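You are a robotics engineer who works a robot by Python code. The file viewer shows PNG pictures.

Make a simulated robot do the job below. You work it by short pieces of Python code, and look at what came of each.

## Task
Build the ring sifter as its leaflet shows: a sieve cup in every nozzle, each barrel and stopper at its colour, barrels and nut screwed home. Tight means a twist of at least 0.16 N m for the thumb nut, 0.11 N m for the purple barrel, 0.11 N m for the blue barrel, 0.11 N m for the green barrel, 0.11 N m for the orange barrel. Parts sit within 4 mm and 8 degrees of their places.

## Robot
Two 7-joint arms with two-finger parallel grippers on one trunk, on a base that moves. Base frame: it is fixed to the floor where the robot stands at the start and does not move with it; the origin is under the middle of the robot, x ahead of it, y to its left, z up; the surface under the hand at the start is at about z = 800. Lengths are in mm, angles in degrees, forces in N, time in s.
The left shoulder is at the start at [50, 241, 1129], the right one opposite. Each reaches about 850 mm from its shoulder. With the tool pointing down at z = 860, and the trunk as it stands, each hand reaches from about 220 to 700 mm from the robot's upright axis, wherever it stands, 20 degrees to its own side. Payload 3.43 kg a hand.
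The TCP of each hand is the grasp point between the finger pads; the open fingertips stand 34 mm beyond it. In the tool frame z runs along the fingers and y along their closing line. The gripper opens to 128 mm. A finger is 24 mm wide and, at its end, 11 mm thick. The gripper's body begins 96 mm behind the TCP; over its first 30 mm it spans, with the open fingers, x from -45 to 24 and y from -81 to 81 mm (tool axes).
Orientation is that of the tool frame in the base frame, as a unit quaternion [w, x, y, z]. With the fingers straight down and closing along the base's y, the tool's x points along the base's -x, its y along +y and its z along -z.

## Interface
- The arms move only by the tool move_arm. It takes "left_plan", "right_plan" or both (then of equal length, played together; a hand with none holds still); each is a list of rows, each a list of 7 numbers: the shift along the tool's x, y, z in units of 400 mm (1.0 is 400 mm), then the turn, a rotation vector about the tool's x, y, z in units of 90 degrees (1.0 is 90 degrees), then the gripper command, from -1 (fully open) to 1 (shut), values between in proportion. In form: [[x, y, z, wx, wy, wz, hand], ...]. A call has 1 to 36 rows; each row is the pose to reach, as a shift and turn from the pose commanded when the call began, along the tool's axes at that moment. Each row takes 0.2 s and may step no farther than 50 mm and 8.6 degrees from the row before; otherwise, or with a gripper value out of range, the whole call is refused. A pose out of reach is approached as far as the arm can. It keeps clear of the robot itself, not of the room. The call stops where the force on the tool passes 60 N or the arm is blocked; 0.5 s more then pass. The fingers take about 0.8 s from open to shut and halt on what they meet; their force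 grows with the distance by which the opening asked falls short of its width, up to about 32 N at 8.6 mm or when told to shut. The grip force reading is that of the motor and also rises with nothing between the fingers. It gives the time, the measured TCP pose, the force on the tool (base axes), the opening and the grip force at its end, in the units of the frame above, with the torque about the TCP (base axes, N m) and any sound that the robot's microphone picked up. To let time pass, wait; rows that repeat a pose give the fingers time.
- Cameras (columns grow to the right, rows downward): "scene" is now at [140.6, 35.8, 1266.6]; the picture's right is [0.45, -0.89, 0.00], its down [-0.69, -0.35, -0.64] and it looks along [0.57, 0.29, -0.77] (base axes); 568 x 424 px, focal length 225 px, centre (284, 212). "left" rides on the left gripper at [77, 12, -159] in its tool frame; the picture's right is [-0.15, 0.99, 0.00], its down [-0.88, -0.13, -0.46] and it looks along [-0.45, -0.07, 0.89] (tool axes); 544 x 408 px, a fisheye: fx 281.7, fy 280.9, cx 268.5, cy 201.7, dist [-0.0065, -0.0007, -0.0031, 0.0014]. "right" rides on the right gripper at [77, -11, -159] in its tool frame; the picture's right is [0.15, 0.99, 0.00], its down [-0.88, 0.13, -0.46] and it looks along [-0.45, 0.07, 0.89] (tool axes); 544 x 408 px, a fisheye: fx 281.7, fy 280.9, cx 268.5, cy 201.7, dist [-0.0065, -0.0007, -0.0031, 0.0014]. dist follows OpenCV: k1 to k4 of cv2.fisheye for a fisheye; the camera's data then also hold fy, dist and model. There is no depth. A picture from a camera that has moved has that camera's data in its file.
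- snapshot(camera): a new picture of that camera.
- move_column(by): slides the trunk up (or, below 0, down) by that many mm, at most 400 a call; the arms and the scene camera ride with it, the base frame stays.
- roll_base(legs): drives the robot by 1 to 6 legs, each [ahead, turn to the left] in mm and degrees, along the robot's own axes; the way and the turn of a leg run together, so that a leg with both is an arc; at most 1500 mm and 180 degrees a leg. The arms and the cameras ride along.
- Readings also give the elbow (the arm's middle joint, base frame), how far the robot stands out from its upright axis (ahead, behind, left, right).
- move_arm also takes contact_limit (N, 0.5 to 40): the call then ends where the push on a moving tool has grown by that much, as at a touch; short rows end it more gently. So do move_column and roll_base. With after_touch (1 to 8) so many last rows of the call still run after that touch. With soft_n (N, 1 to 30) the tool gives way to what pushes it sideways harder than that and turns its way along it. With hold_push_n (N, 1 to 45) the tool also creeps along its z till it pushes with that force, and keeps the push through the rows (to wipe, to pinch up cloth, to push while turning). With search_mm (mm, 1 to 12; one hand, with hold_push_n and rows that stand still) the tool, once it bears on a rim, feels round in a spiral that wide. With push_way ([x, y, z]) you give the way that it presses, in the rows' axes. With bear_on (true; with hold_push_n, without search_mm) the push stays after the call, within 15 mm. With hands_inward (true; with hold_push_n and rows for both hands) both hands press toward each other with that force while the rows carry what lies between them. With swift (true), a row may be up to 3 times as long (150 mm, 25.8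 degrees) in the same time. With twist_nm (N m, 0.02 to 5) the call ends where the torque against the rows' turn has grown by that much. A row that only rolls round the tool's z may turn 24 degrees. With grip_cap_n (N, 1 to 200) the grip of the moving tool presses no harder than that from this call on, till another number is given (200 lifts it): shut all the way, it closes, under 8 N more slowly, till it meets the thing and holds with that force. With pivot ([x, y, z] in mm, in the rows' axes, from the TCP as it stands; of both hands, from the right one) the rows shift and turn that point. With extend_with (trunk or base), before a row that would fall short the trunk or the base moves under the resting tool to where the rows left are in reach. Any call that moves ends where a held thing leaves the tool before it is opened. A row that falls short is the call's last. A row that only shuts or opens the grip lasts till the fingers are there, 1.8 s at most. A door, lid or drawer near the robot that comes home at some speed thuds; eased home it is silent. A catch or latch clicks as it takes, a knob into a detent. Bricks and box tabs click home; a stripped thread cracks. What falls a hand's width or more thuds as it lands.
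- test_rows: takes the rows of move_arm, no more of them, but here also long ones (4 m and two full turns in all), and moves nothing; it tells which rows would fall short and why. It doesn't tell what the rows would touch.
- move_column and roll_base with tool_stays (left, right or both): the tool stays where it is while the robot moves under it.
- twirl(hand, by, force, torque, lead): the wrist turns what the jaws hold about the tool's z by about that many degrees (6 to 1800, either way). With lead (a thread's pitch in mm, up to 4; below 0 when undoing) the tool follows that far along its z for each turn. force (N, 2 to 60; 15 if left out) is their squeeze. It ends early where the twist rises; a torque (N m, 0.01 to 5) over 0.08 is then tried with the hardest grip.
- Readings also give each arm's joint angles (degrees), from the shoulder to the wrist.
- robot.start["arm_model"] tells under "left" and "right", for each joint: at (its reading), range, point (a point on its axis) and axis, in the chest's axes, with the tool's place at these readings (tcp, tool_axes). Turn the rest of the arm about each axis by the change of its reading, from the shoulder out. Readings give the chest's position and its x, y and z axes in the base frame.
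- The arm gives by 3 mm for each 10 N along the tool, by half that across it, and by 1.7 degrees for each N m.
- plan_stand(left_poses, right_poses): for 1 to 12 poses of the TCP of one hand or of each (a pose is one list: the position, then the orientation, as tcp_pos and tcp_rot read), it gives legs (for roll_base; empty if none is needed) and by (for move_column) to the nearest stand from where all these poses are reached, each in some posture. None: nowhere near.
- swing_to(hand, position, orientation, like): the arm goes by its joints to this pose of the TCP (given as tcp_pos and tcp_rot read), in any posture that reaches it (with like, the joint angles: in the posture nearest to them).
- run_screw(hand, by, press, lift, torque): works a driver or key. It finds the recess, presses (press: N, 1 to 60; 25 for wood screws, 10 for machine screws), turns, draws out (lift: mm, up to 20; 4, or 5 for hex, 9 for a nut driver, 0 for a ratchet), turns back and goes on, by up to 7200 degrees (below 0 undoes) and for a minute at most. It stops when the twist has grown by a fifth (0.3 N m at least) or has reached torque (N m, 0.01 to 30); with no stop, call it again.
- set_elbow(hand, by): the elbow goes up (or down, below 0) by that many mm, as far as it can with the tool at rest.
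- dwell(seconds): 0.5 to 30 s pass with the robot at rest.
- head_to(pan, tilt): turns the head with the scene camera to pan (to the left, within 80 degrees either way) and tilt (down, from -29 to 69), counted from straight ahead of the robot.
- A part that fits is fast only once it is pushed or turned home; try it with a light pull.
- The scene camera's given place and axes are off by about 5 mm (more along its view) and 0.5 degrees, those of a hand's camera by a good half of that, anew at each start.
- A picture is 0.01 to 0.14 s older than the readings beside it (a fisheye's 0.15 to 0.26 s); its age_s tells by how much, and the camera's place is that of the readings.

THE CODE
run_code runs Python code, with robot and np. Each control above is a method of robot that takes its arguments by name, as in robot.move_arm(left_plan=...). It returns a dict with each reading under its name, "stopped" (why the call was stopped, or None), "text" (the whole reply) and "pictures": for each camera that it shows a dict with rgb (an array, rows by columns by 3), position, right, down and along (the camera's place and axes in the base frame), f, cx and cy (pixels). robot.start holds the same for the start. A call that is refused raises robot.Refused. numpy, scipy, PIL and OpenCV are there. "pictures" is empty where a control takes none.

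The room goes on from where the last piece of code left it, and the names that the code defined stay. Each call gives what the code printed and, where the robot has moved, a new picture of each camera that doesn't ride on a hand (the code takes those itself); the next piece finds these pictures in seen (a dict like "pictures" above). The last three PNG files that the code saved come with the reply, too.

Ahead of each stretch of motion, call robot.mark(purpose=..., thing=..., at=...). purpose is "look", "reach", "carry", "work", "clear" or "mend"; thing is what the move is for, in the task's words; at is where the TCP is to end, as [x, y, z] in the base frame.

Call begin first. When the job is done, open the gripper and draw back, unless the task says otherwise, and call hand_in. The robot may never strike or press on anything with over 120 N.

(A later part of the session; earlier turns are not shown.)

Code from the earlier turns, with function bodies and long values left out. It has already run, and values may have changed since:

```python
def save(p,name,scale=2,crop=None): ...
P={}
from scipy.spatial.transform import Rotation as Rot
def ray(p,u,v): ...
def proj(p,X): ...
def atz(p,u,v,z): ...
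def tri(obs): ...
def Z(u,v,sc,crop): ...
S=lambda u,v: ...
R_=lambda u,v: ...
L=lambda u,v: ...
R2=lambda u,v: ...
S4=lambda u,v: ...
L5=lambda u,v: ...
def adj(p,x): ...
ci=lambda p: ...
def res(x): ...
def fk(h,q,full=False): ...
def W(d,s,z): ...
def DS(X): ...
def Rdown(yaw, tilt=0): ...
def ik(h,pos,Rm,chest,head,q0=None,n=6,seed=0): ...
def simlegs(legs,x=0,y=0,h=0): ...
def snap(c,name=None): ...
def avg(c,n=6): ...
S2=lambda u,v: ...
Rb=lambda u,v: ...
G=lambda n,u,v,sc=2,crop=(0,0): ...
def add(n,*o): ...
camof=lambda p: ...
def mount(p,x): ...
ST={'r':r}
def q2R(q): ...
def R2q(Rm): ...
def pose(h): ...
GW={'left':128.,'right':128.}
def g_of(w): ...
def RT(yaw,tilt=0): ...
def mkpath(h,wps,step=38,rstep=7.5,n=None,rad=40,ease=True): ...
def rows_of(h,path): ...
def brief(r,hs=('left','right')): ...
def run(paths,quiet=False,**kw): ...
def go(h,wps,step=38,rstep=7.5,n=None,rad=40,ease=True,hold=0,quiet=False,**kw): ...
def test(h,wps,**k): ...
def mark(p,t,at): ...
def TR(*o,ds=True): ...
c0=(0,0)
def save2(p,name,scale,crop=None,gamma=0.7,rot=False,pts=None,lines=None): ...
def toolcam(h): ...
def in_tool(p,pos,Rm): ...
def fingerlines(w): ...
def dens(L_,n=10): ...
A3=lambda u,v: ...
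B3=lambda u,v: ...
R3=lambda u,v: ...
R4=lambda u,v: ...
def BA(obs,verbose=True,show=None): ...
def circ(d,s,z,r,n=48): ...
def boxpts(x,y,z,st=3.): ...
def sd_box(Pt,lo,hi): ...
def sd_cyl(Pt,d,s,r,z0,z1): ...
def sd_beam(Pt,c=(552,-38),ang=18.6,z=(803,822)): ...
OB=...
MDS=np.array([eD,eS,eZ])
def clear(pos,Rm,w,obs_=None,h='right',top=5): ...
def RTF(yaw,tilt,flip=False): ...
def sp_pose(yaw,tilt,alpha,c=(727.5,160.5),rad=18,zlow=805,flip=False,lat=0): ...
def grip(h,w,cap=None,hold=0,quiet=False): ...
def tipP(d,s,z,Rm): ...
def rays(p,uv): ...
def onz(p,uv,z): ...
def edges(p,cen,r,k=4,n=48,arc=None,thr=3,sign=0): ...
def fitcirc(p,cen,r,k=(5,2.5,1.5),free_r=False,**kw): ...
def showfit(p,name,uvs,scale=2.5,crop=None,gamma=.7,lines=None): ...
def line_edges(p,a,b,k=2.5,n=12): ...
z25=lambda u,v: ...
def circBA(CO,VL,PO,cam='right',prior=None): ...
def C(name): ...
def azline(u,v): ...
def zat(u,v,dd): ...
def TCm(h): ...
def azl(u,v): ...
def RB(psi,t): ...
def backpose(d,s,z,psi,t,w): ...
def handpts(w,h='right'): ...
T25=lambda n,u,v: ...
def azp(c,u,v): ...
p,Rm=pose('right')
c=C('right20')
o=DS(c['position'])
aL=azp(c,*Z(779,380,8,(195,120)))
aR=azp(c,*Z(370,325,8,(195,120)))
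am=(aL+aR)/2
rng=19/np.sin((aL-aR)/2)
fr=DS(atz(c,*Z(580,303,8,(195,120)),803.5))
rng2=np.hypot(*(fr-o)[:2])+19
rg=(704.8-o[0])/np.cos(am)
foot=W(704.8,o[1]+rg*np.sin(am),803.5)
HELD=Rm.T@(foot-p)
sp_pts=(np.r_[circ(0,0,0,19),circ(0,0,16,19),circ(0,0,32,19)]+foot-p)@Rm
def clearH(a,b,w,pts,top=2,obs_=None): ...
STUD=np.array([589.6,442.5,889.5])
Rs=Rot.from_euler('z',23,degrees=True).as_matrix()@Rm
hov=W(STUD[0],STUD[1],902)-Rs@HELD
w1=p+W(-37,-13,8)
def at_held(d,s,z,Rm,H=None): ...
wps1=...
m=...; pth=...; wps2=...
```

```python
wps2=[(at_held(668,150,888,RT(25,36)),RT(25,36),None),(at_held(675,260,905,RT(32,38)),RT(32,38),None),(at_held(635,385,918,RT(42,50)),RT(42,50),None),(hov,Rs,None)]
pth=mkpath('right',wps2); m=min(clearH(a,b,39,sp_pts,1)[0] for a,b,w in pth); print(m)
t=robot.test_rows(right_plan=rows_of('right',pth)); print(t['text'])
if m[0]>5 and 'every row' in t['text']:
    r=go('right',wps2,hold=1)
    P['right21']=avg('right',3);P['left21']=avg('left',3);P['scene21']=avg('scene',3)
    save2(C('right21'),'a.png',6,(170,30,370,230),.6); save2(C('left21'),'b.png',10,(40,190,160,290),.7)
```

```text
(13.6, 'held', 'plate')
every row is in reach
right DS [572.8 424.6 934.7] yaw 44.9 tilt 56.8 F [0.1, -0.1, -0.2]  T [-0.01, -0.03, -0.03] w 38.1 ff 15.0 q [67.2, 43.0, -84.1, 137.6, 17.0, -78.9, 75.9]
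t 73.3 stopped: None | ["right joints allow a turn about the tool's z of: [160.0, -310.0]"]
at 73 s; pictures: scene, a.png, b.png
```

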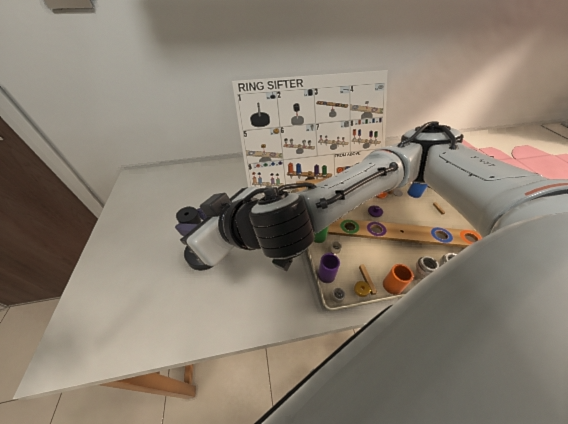

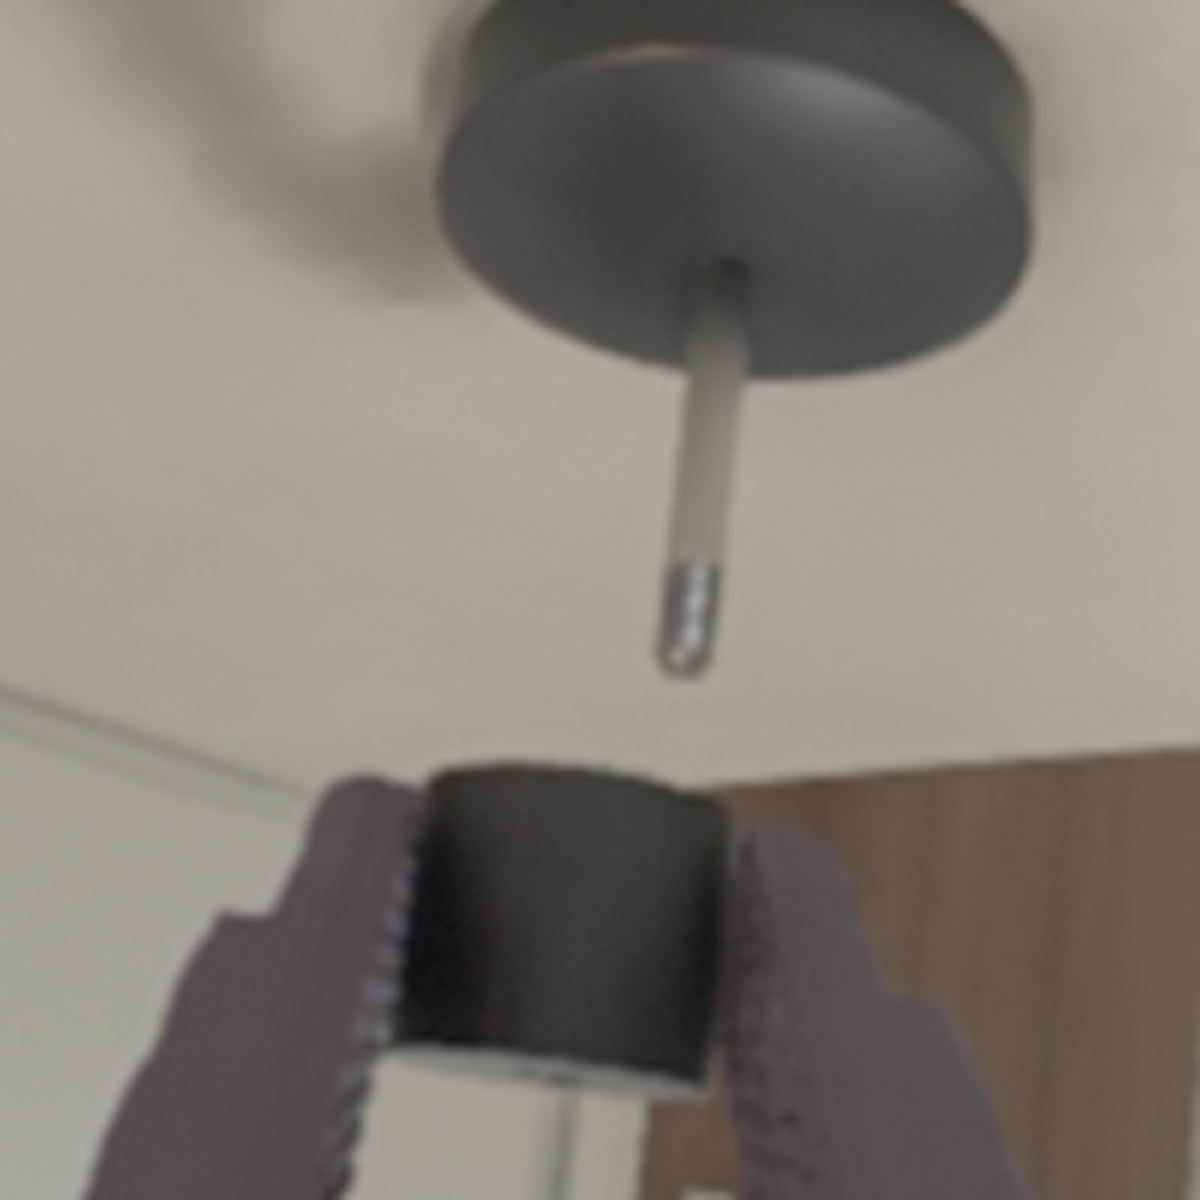

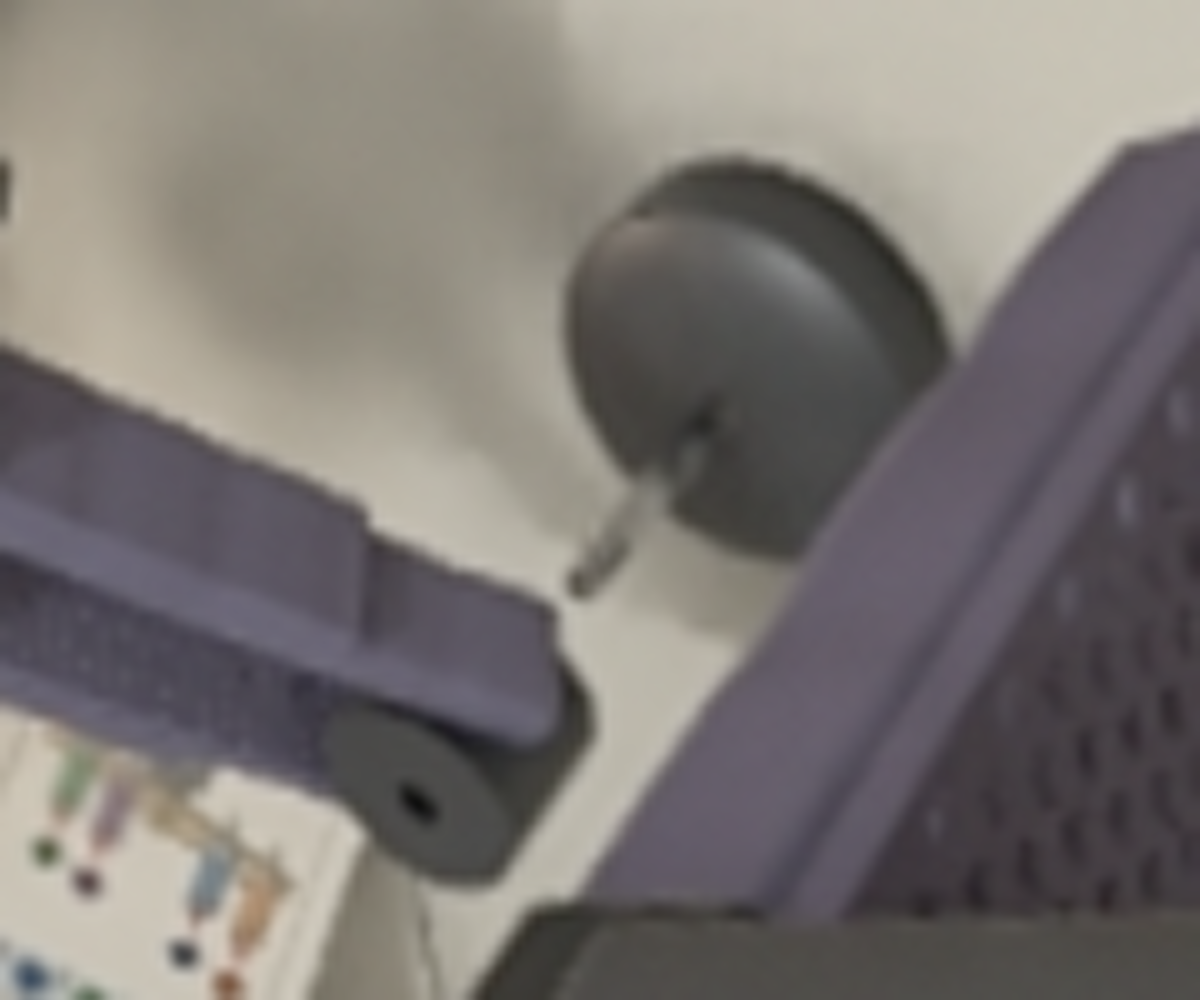

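```python
ra=lambda u,v:('right21',u,v,6,(170,30)); la=lambda u,v:('left21',u,v,10,(40,190))
tipX,e1=TR(ra(684,664),la(583,582)); baseX,e2=TR(ra(727,268),la(716,410)); boreX,e3=TR(ra(555,1076),la(418,803))
print(tipX,e1,baseX,e2,boreX,e3)
p,Rm=pose('right'); print('held model',DS(p+Rm@HELD), DS(C('right21')['position']))
c=C('right21')
for z in(826,828,830): print(z,[ (DS(x[0]),round(x[1],1),x[4]) for x in [fitcirc(c,W(*baseX[:2],z),44,k=(8,4,2,1.5),free_r=True)]])
for n,uv in dict(r2=('right2',z25(485*1.25,400*1.25)),r10=('right10',z25(1259,677)),r18=('right18',z25(1291,652))).items():
    print(n,tri([(C(uv[0]),)+tuple(uv[1]),(c,)+Z(684,664,6,(170,30))])[1],DS(tri([(C(uv[0]),)+tuple(uv[1]),(c,)+Z(684,664,6,(170,30))])[0]))
```

```text
[585.7 448.2 887.1] [2.5, 2.5] [585.2 447.9 830.3] [2.5, 2.5] [595.3 442.9 940.2] [4.2, 4.2]
held model [591.1 442.5 904.9] [457.4 295.  950.2]
826 [(array([580.8, 445.2, 826. ]), np.float64(39.2), (35, 41, 0.44))]
828 [(array([578.8, 442.8, 828. ]), np.float64(38.5), (35, 40, 0.43))]
830 [(array([576.8, 440.4, 830. ]), np.float64(37.9), (35, 40, 0.43))]
r2 [4.7, 4.7] [587.9 446.2 886.6]
r10 [2.8, 2.8] [590.7 454.  884.9]
r18 [3.1, 3.1] [594.6 458.4 883.2]
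at 73 s; pictures: none, as the robot has not moved
```

```python
def az2(o1,o2):
    A=[];b=[]
    for n,u,v,sc,cr in(o1,o2):
        c=C(n); o=DS(c['position']); a=azp(c,*Z(u,v,sc,cr)); nn=np.array([-np.sin(a),np.cos(a)]); A.append(nn); b.append(nn@o[:2])
    return np.linalg.solve(A,b)
t_=az2(ra(684,664),la(583,582)); b_=az2(ra(727,268),la(716,410)); h_=az2(ra(555,1076),la(418,803)); print(t_,b_,h_)
off=t_+(t_-b_)*.6-h_; print(off)
p,Rm=pose('right')
r=go('right',[(p+W(off[0],off[1],-12),None,None)],step=8,hold=1)
P['right22']=avg('right',3);P['left22']=avg('left',3)
save2(C('right22'),'a.png',6,(170,30,370,230),.6); save2(C('left22'),'b.png',10,(40,190,160,290),.7)
```

```text
[584.66679243 449.32035489] [584.39861791 449.36292472] [593.06756268 443.97595246]
[-8.23986553  5.31886053]
right DS [562.8 428.8 920.8] yaw 45.1 tilt 56.6 F [0.7, 0.0, -0.4]  T [0.02, 0.04, 0.0] w 38.1 ff 14.6 q [65.1, 41.0, -85.6, 137.1, 13.6, -80.1, 76.9]
t 74.3 stopped: None | ["right joints allow a turn about the tool's z of: [160.0, -310.0]"]
at 74 s; pictures: scene, a.png, b.png
```

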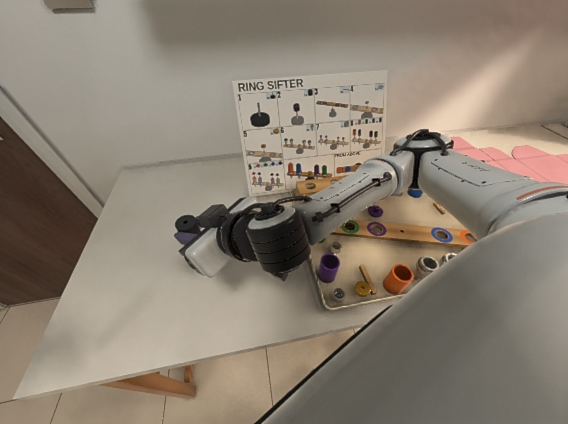

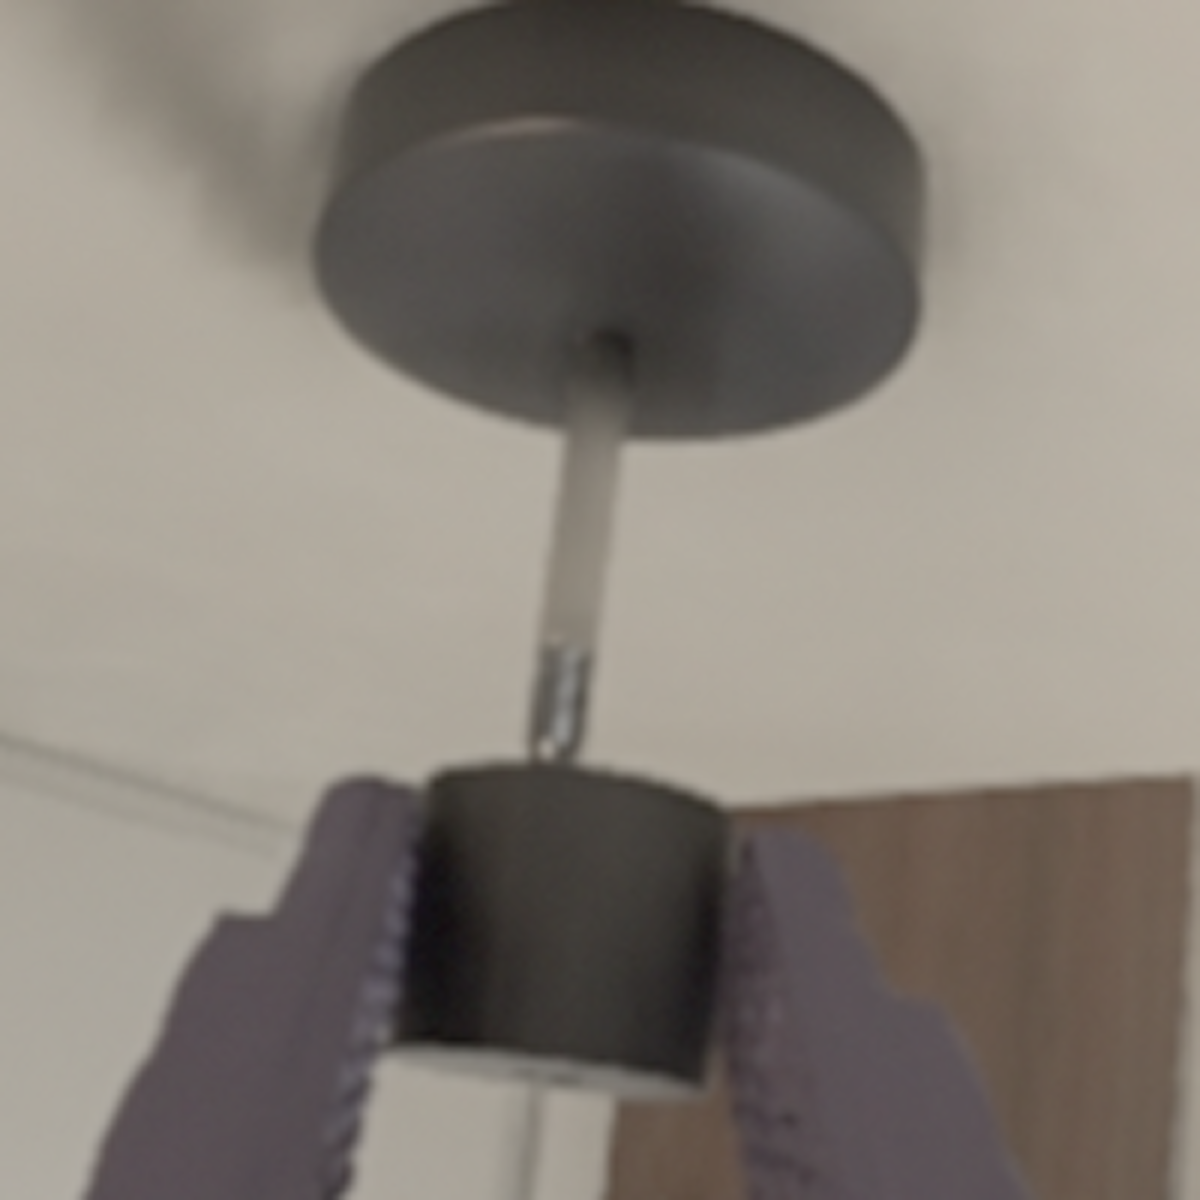

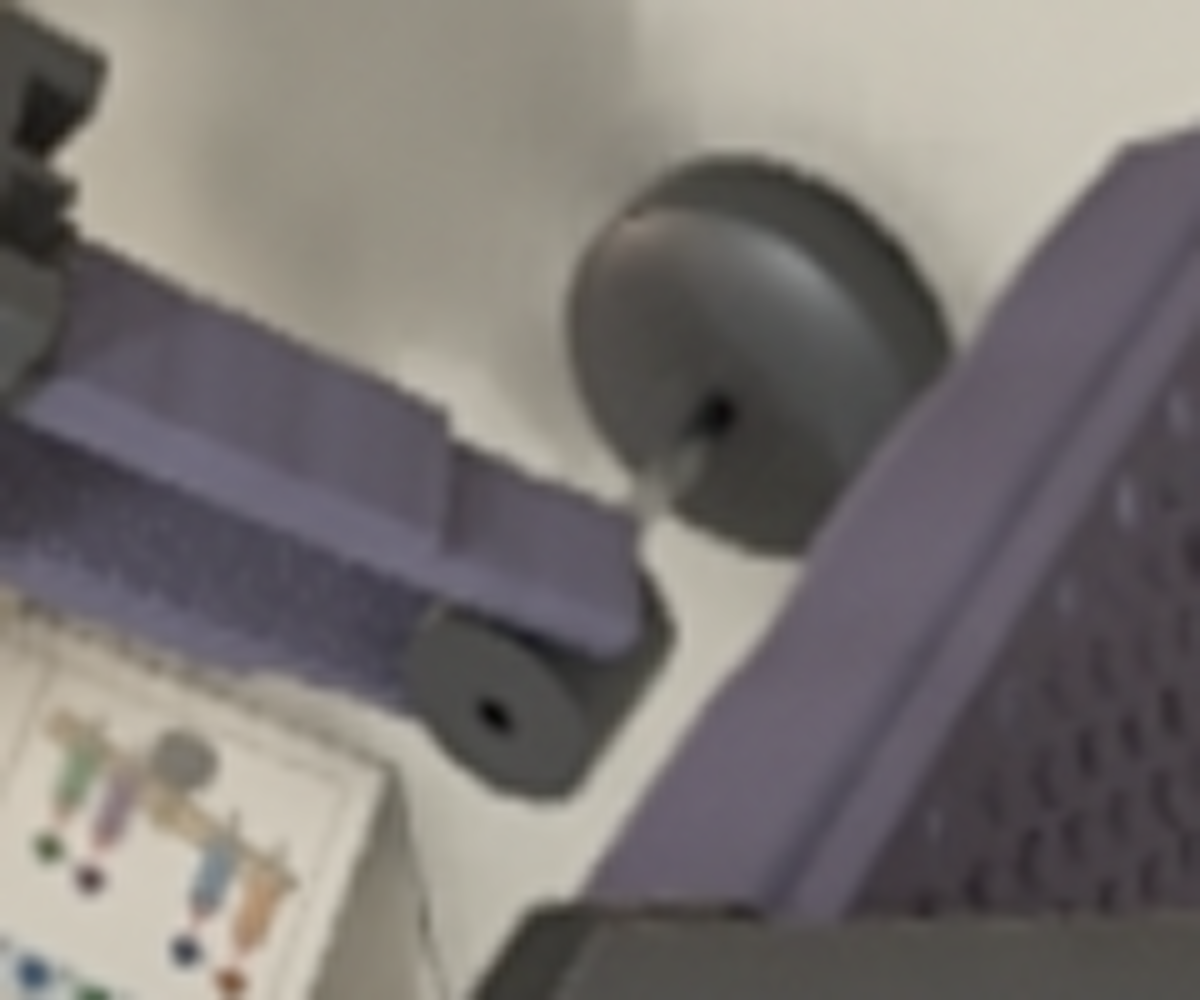

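```python
print(DS(C('right22')['position'])-DS(C('right21')['position']))
ra=lambda u,v:('right22',u,v,6,(170,30)); la=lambda u,v:('left22',u,v,10,(40,190))
t_=az2(ra(556,755),la(584,580)); h_=az2(ra(555,1076),la(493,715)); print(t_,h_)
off=t_-h_; print(off)
p,Rm=pose('right')
r=go('right',[(p+W(off[0],off[1],-1),None,None),(p+W(off[0],off[1],-22),None,None)],step=3,rad=1,contact_limit=2.5)
P['right23']=avg('right',3);P['left23']=avg('left',3)
save2(C('right23'),'a.png',6,(170,30,370,230),.6); save2(C('left23'),'b.png',10,(40,190,160,290),.7)
```

```text
[ -8.4   4.5 -13.5]
[588.74718652 446.82765001] [585.83681538 450.24879535]
[ 2.91037114 -3.42114534]
right DS [565.8 423.6 915.5] yaw 45.2 tilt 56.5 F [1.3, -0.1, -1.3]  T [-0.05, -0.01, 0.0] w 38.1 ff 14.5 q [64.3, 42.1, -85.7, 137.0, 12.8, -78.8, 76.7]
t 76.0 stopped: stopped in row 6 (right hand): the force on the tool changed by as much as was asked; the commanded pose now lies on the row's line, as far along as the tool got | ["right joints allow a turn about the tool's z of: [160.0, -310.0]", "stopped in row 6 (right hand): the force on the tool changed by as much as was asked; the commanded pose now lies on the row's line, as far along as the tool got"]
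at 76 s; pictures: scene, a.png, b.png
```

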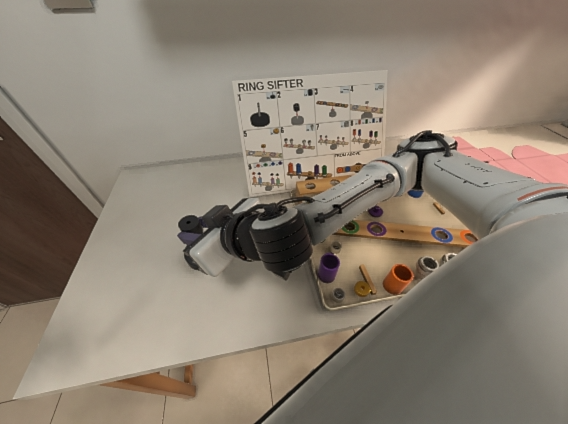

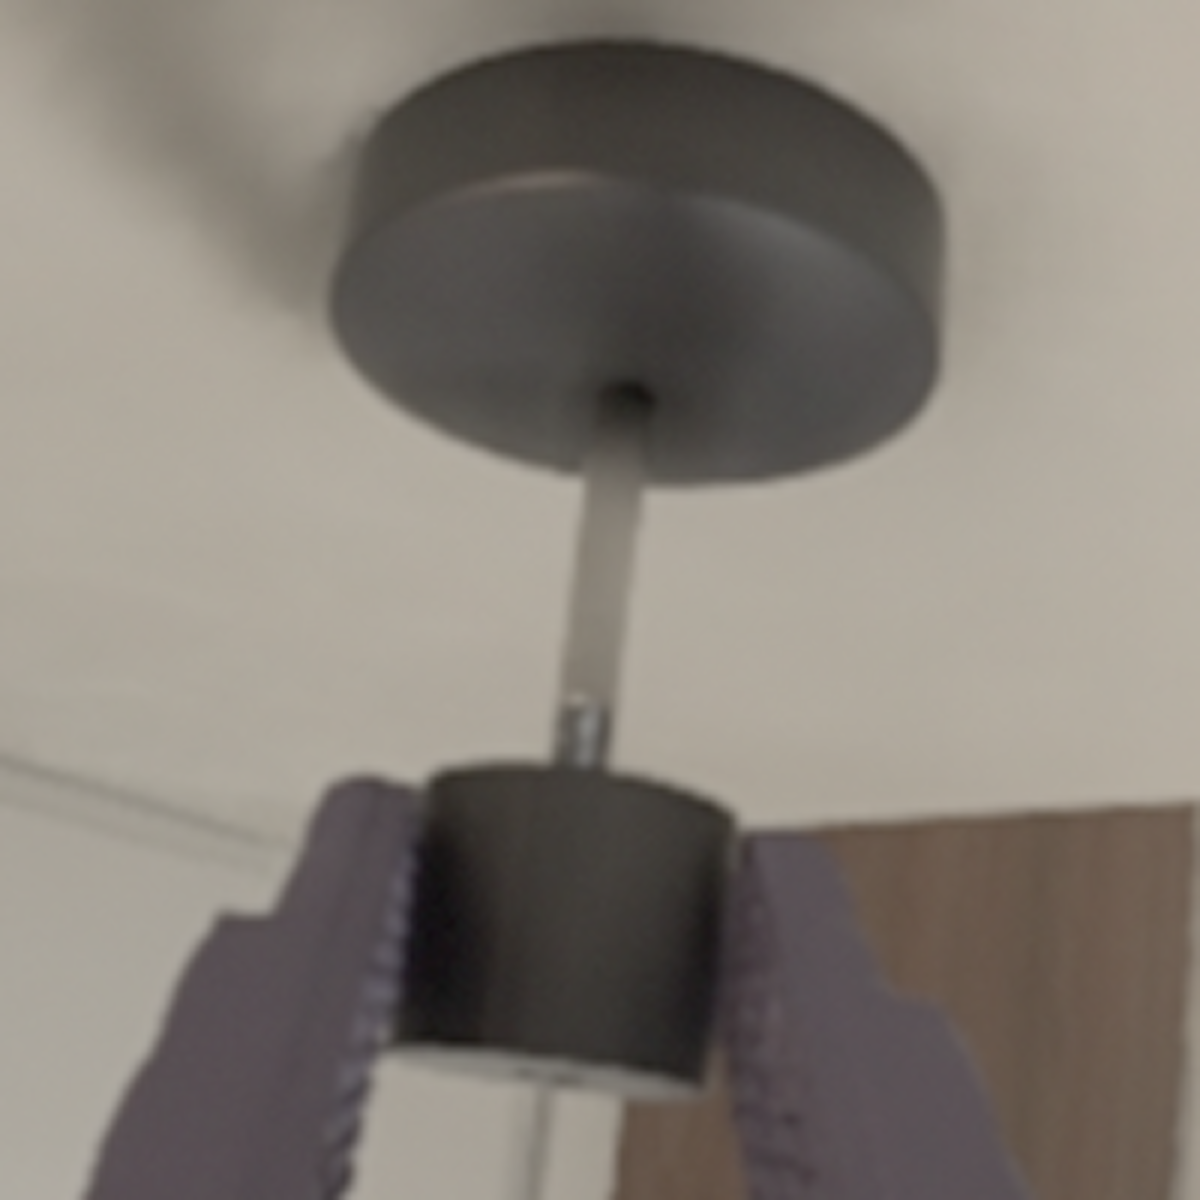

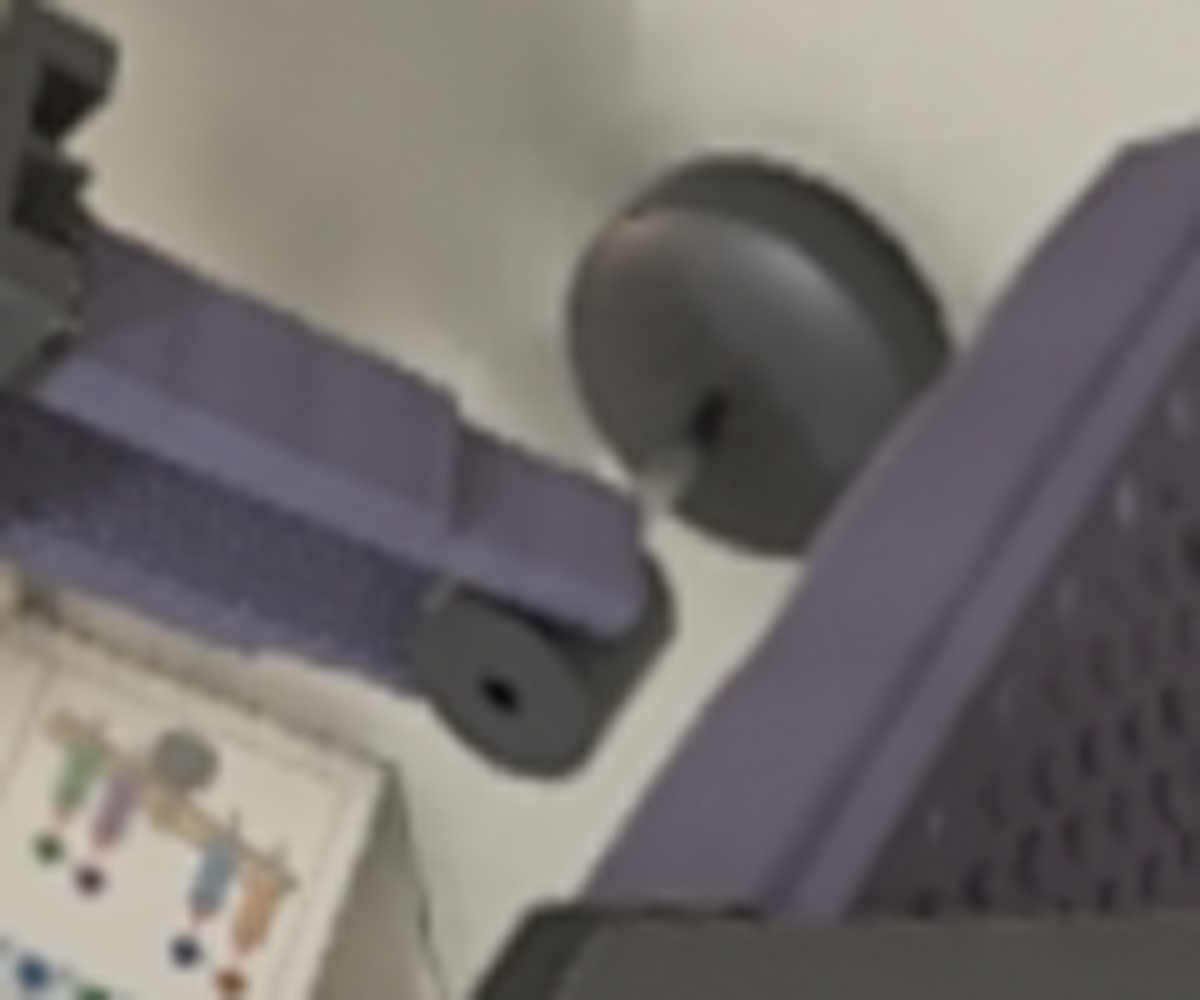

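```python
def push(h,force,search=None,n=3,way=(0,0,-1),w=None,**kw):
    p,Rm=pose(h); pw=[float(x) for x in Rm.T@np.array(way,float)]
    if search: kw['search_mm']=search
    r=robot.move_arm(**{h+'_plan':[[0,0,0,0,0,0,g_of(GW[h] if w is None else w)]]*n},hold_push_n=force,push_way=pw,**kw); ST['r']=r; brief(r,(h,)); return r
p,Rm=pose('right'); mark('work','black spacer down the stud',p+[0,0,-57])
r=push('right',6,search=3)
P['right24']=avg('right',3)
save2(C('right24'),'a.png',6,(170,60,370,260),.6)
```

```text
right DS [565.7 421.2 857. ] yaw 44.7 tilt 58.1 F [-3.5, -3.5, 5.2] [0.6, -0.66, 3.71] T [0.05, -0.14, -0.01] w 38.1 ff 14.7 q [52.0, 42.6, -86.9, 132.0, -1.6, -72.6, 76.9]
t 98.5 stopped: None | ["right joints allow a turn about the tool's z of: [160.0, -310.0]", 'the right tool went since the first touch: [-0.5, -2.1, -0.9]']
at 99 s; pictures: scene, a.png
```

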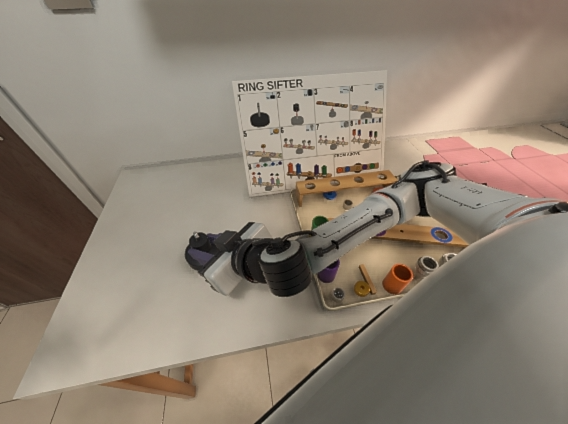

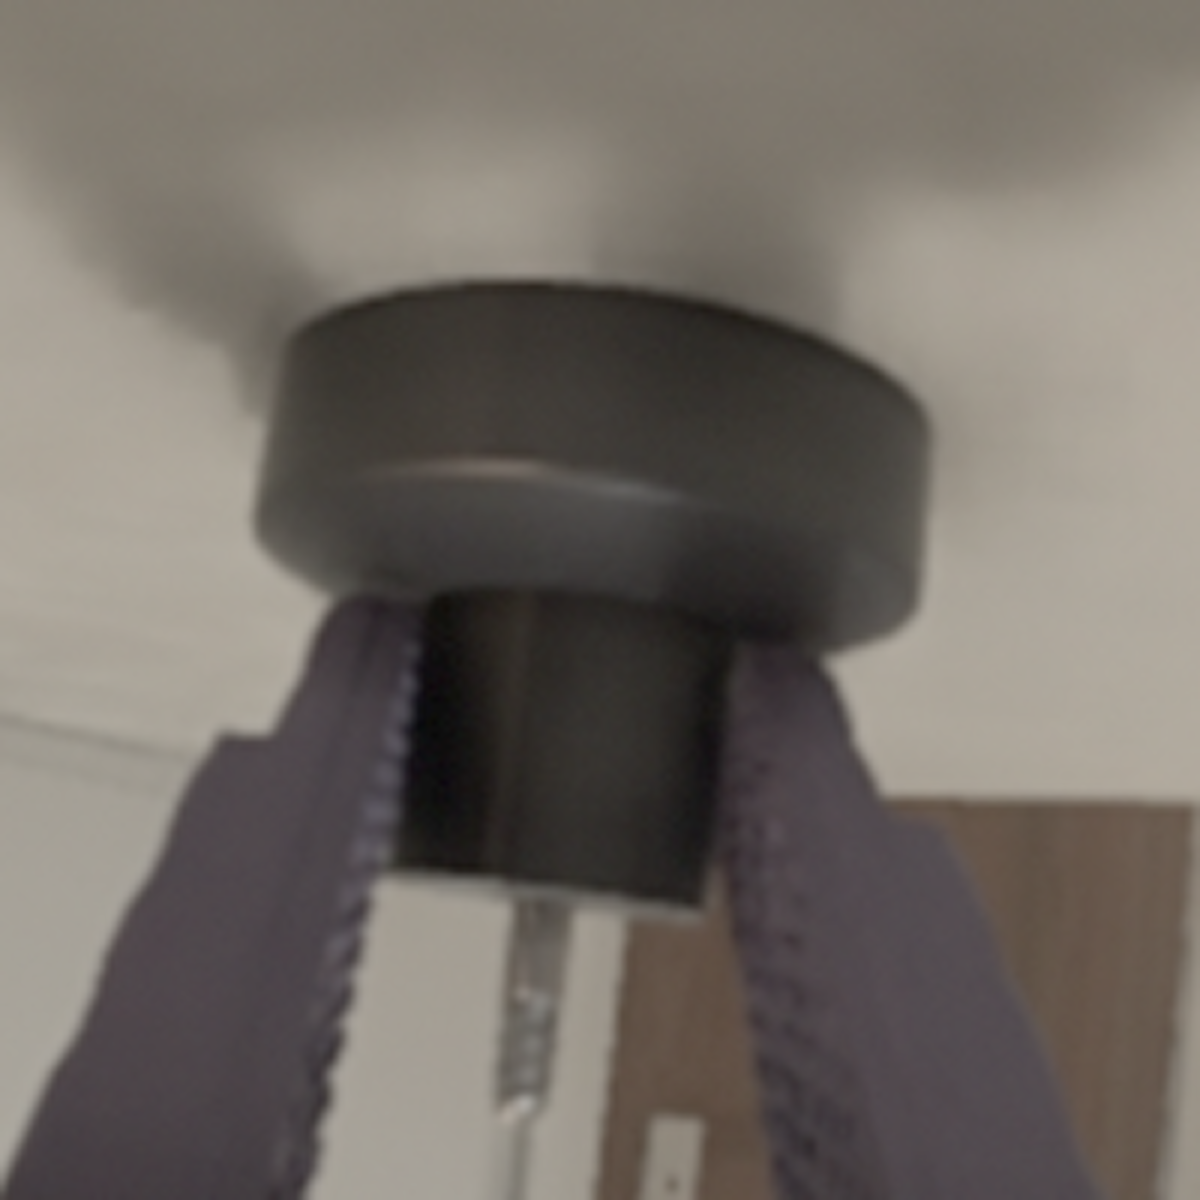

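```python
def cylf(d,s,r,z1,z0=803): return lambda p:sd_cyl(p,d,s,r,z0,z1)
OB.update(n3=cylf(435,-166,20,871),n4=cylf(436,-220,20,871),bbar=cylf(692,-175,19.5,860),cup1=cylf(433,170,12,821),cup4=cylf(735,-135,12,821),nut=cylf(437,119,14,818),stick1=lambda p:sd_box(p,(424,91,803),(488,101,812)))
STUD=np.array([586.,447.,887.])
OB['stud']=lambda q:np.minimum(np.minimum(sd_cyl(q,STUD[0],STUD[1],3.3,800,888),sd_cyl(q,STUD[0],STUD[1],40,800,828)),sd_cyl(q,STUD[0],STUD[1],19,800,860))
def safe(h,wps,minc=4,skip=0,ignore=(),held=None,kw=None,hold=0,dry=False,**pk):
    pth=mkpath(h,wps,**pk); ob={k:f for k,f in OB.items() if k not in ignore}; worst=(99,)
    fine=mkpath(h,wps,**dict(pk,n=3*len(pth)))
    for i,(a,b,w) in enumerate(fine):
        if i<3*skip: continue
        ww=max(w,ST['r'][h+'_gripper_width']) if held is not None else w
        m=clear(a,b,ww+1,ob,h,top=1)[0]
        if held is not None:
            Pt=((held@b.T)+a)@MDS.T; m=min([m]+[(round(float(f(Pt).min()),1),'held',k) for k,f in ob.items()])
        if m<worst[:3]: worst=m+(i//3,)
    t=robot.test_rows(**{h+'_plan':rows_of(h,pth)})['text']
    ok=worst[0]>=minc and 'every row' in t
    print('clear',worst,'rows',len(pth),'' if 'every row' in t else t)
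    if dry: return None
    if not ok: raise RuntimeError('not run')
    return run({h:pth+[pth[-1]]*hold},**(kw or {}))
p,Rm=pose('right')
mark('clear','black spacer',p-Rm[:,2]*45)
grip('right',52,200,quiet=True); p,Rm=pose('right')
BH=np.array([552.6,-34.2]); BYAW=70.6
hv=W(*BH,895)
mark('reach','beam',W(*BH,839))
r=safe('right',[(p-Rm[:,2]*50+[0,0,12],None,56),(W(570,300,950),RT(52,28),64),(W(560,60,945),RT(66,3),68),(hv,RT(BYAW,0),68)],skip=1,minc=3,hold=1)
P['right25']=avg('right',3);P['left25']=avg('left',3)
c=C('right25'); save2(c,'a.png',2.5,None,.7,pts=[W(*BH,813.5)]); save2(C('left25'),'b.png',10,(40,190,160,290),.7)
```

```text
clear (18.8, 'fL', 'stud', 1) rows 17 right hand would fall short: row 3, 4, 5, 6 (row 3: joint 4 at its end (1 is at the shoulder); short by 10.0 mm and 2.0 degrees; another posture of the arm reaches the last pose; with extend_with the robot looks for a place from which the rows are in reach)
Traceback (most recent call last):
  File "code55", line 27, in <module>
    r=safe('right',[(p-Rm[:,2]*50+[0,0,12],None,56),(W(570,300,950),RT(52,28),64),(W(560,60,945),RT(66,3),68),(hv,RT(BYAW,0),68)],skip=1,minc=3,hold=1)
  File "code55", line 19, in safe
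    if not ok: raise RuntimeError('not run')
               ^^^^^^^^^^^^^^^^^^^^^^^^^^^^^
RuntimeError: not run
at 100 s; pictures: scene
```

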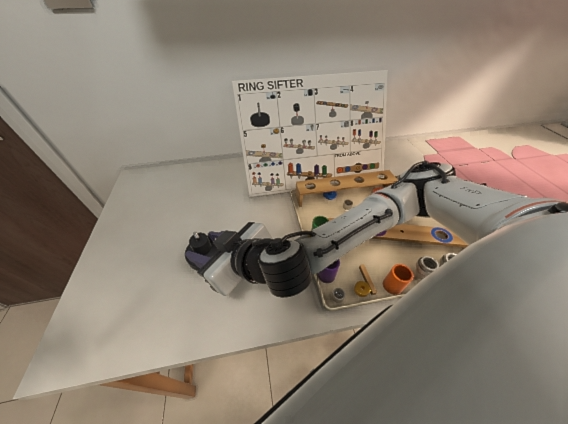

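```python
r=safe('right',[(p+W(6,6,62),RT(47,36),56),(W(600,300,955),RT(55,12),64),(W(570,60,945),RT(67,0),68),(hv,RT(BYAW,0),68)],skip=1,minc=3,hold=1)
P['right25']=avg('right',3);P['left25']=avg('left',3)
c=C('right25'); save2(c,'a.png',2.5,None,.7,pts=[W(*BH,813.5)]); save2(C('left25'),'b.png',10,(40,190,160,290),.7)
```

```text
clear (5.3, 'fL', 'stud', 1) rows 18 
right DS [551.  -31.6 893.4] yaw 70.5 tilt 0.3 F [-1.1, 0.4, -0.6]  T [0.03, 0.0, 0.0] w 67.1 ff 0.0 q [68.8, 112.1, -74.9, 127.5, 93.2, -81.9, -29.2]
t 103.8 stopped: None | ["right joints allow a turn about the tool's z of: [200.0, -140.0]"]
at 104 s; pictures: scene, a.png, b.png
```

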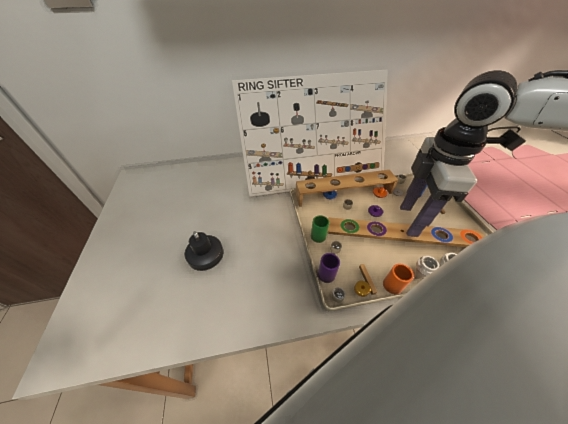

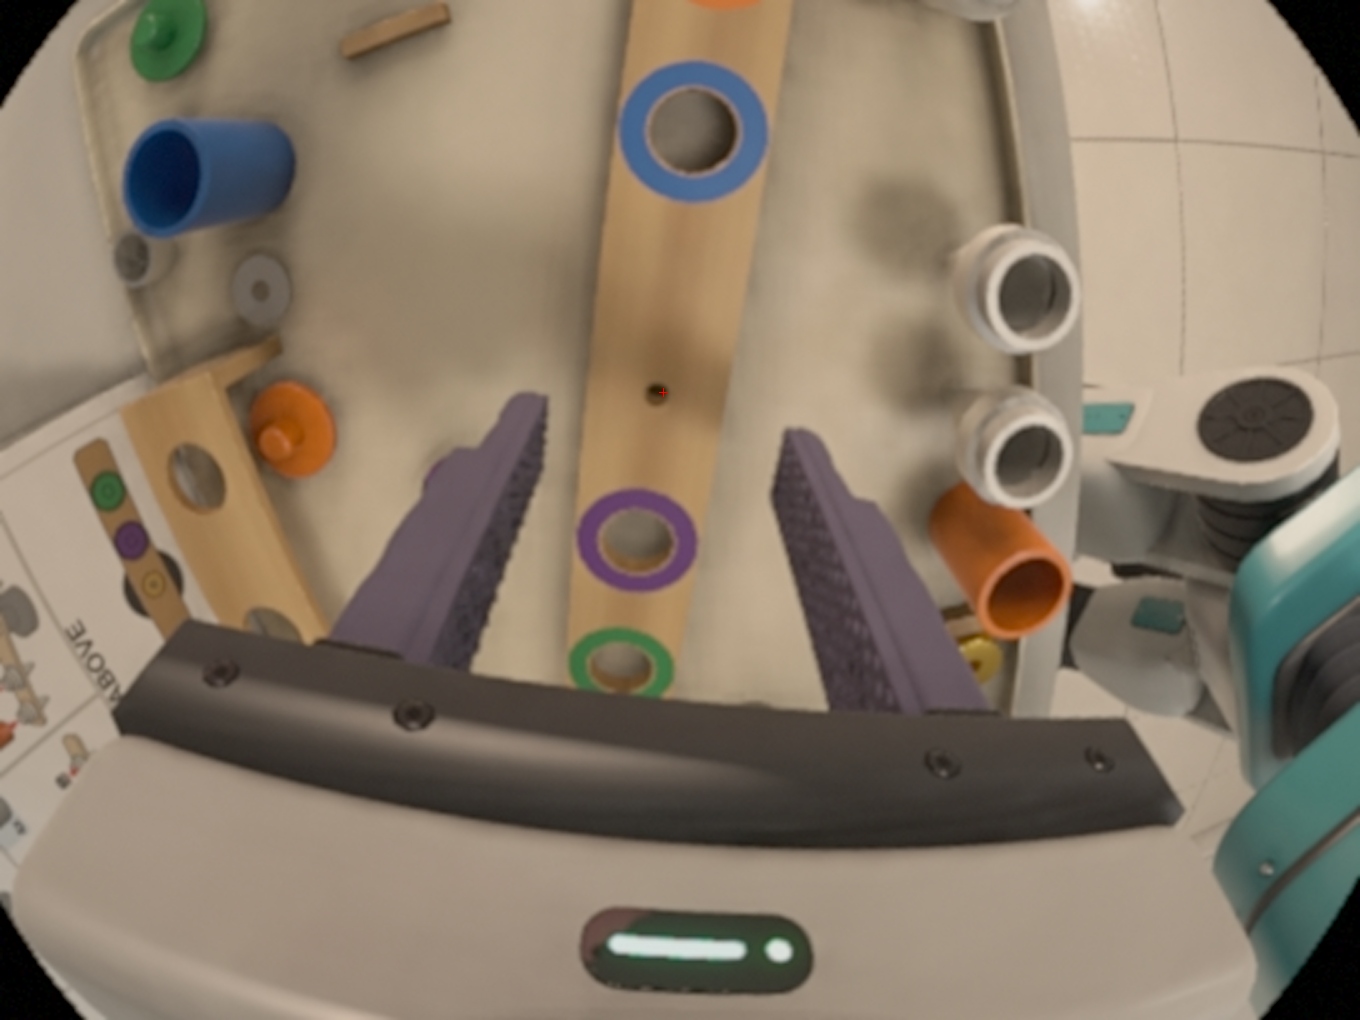

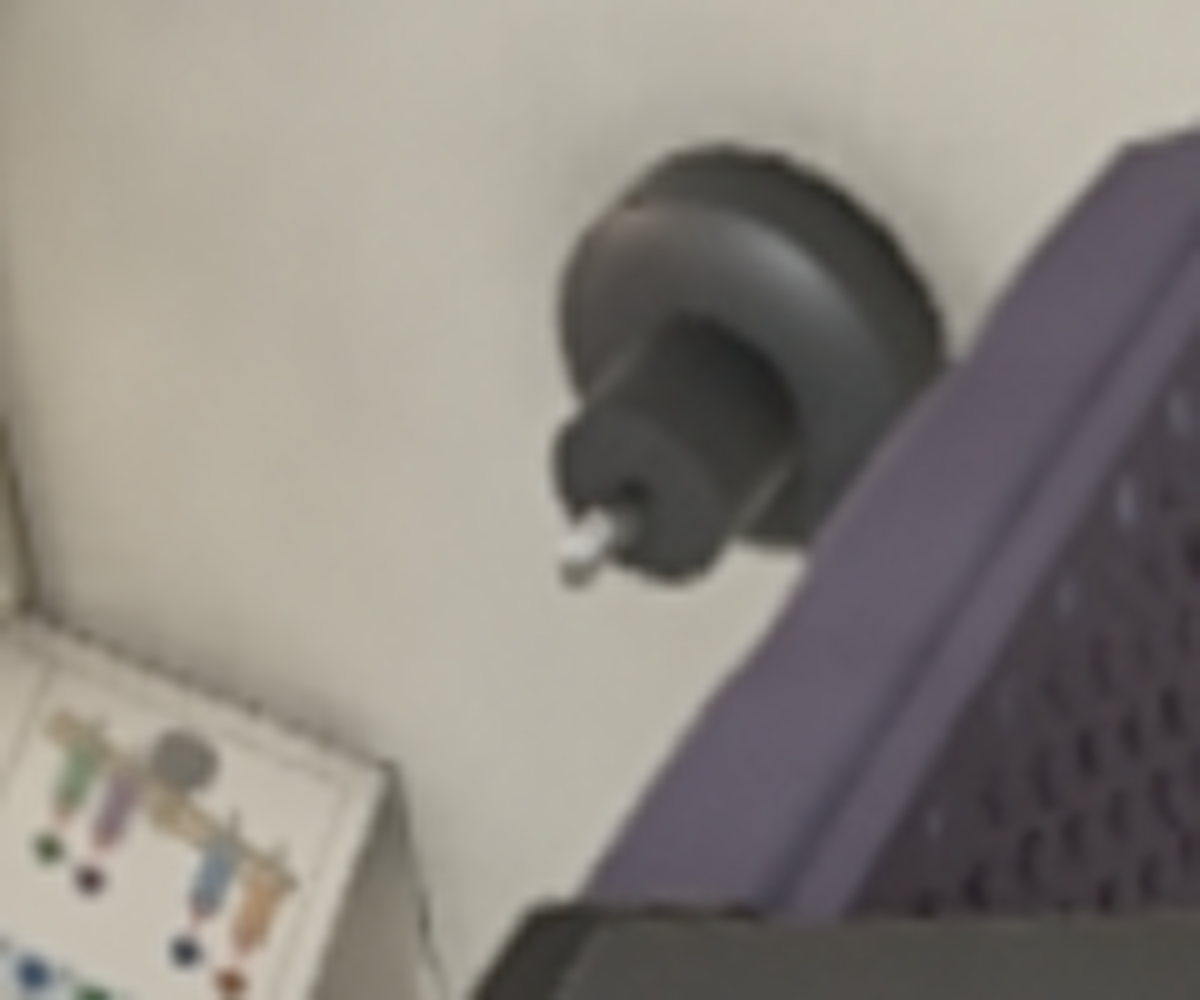

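```python
c=C('right25')
def AT(n,u,v,z,sc=2.5,crop=c0): return DS(atz(C(n),*Z(u,v,sc,crop),z))
hole=AT('right25',657,394,813.5); rs={}
for n,(u,v) in dict(blue=(694,131),purple=(638,540),green=(621,665)).items():
    f=fitcirc(c,W(*AT('right25',u,v,813.5)),23,free_r=True); rs[n]=DS(f[0]); print(n,rs[n],f[1],f[4],np.linalg.norm(rs[n]-hole))
dv=rs['purple']-rs['blue']; BYAW=np.degrees(np.arctan2(dv[1],dv[0])); print(hole,BYAW)
print('washer',AT('right25',260,291,805),'n2',AT('right25',1031,293,869),'n1',AT('right25',1028,458,869),'bbar',AT('right25',165,181,859.5),'ostop',AT('right25',274,441,827),'gstop',AT('right25',150,33,827),'cup4',AT('right25',131,258,820),'obar',AT('right25',1023,592,859.5))
r=safe('right',[(W(hole[0],hole[1],840),RT(BYAW,0),62)],ignore=('beam','floor'),step=16,hold=1)
r=grip('right',20,25)
P['right26']=avg('right',3); save2(C('right26'),'a.png',5,(160,20,380,270),.7)
```

```text
blue [ 525.1 -119.3  813.5] 23.294098116361383 (48, 48, 0.12) 90.54440899359825
purple [575.1  22.8 813.5] 22.921949484022512 (48, 48, 0.15) 60.09658892150204
green [596.5  83.7 813.5] 22.649707990024805 (36, 36, 0.23) 124.64674083184045
[554.9 -33.8 813.5] 70.61481989849418
washer [ 694.3 -108.   805. ] n2 [443.7 -63.3 869. ] n1 [445.4 -13.  869. ] bbar [ 681.5 -154.   859.5] ostop [697.  -53.8 827. ] gstop [ 699.5 -219.7  827. ] cup4 [ 740.7 -142.   820. ] obar [439.7  45.1 859.5]
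clear (25.4, 'fR', 'pstop', 4) rows 5 
right DS [554.9 -35.3 840.8] yaw 70.4 tilt 0.3 F [-0.7, -0.1, 0.3]  T [-0.03, 0.0, 0.03] w 62.2 ff 0.0 q [64.4, 109.9, -82.2, 125.1, 87.6, -71.9, -29.2]
t 105.2 stopped: None | ["right joints allow a turn about the tool's z of: [200.0, -140.0]"]
right DS [555.6 -36.4 842.6] yaw 70.4 tilt 0.1 F [-0.8, -0.1, 2.4] [0.14, 0.01, 0.75] T [-0.02, 0.01, 0.02] w 47.9 ff 25.6 q [64.5, 110.0, -82.1, 125.1, 87.7, -72.0, -29.2]
t 106.4 stopped: None | ["right joints allow a turn about the tool's z of: [200.0, -140.0]"]
at 106 s; pictures: scene, a.png
```

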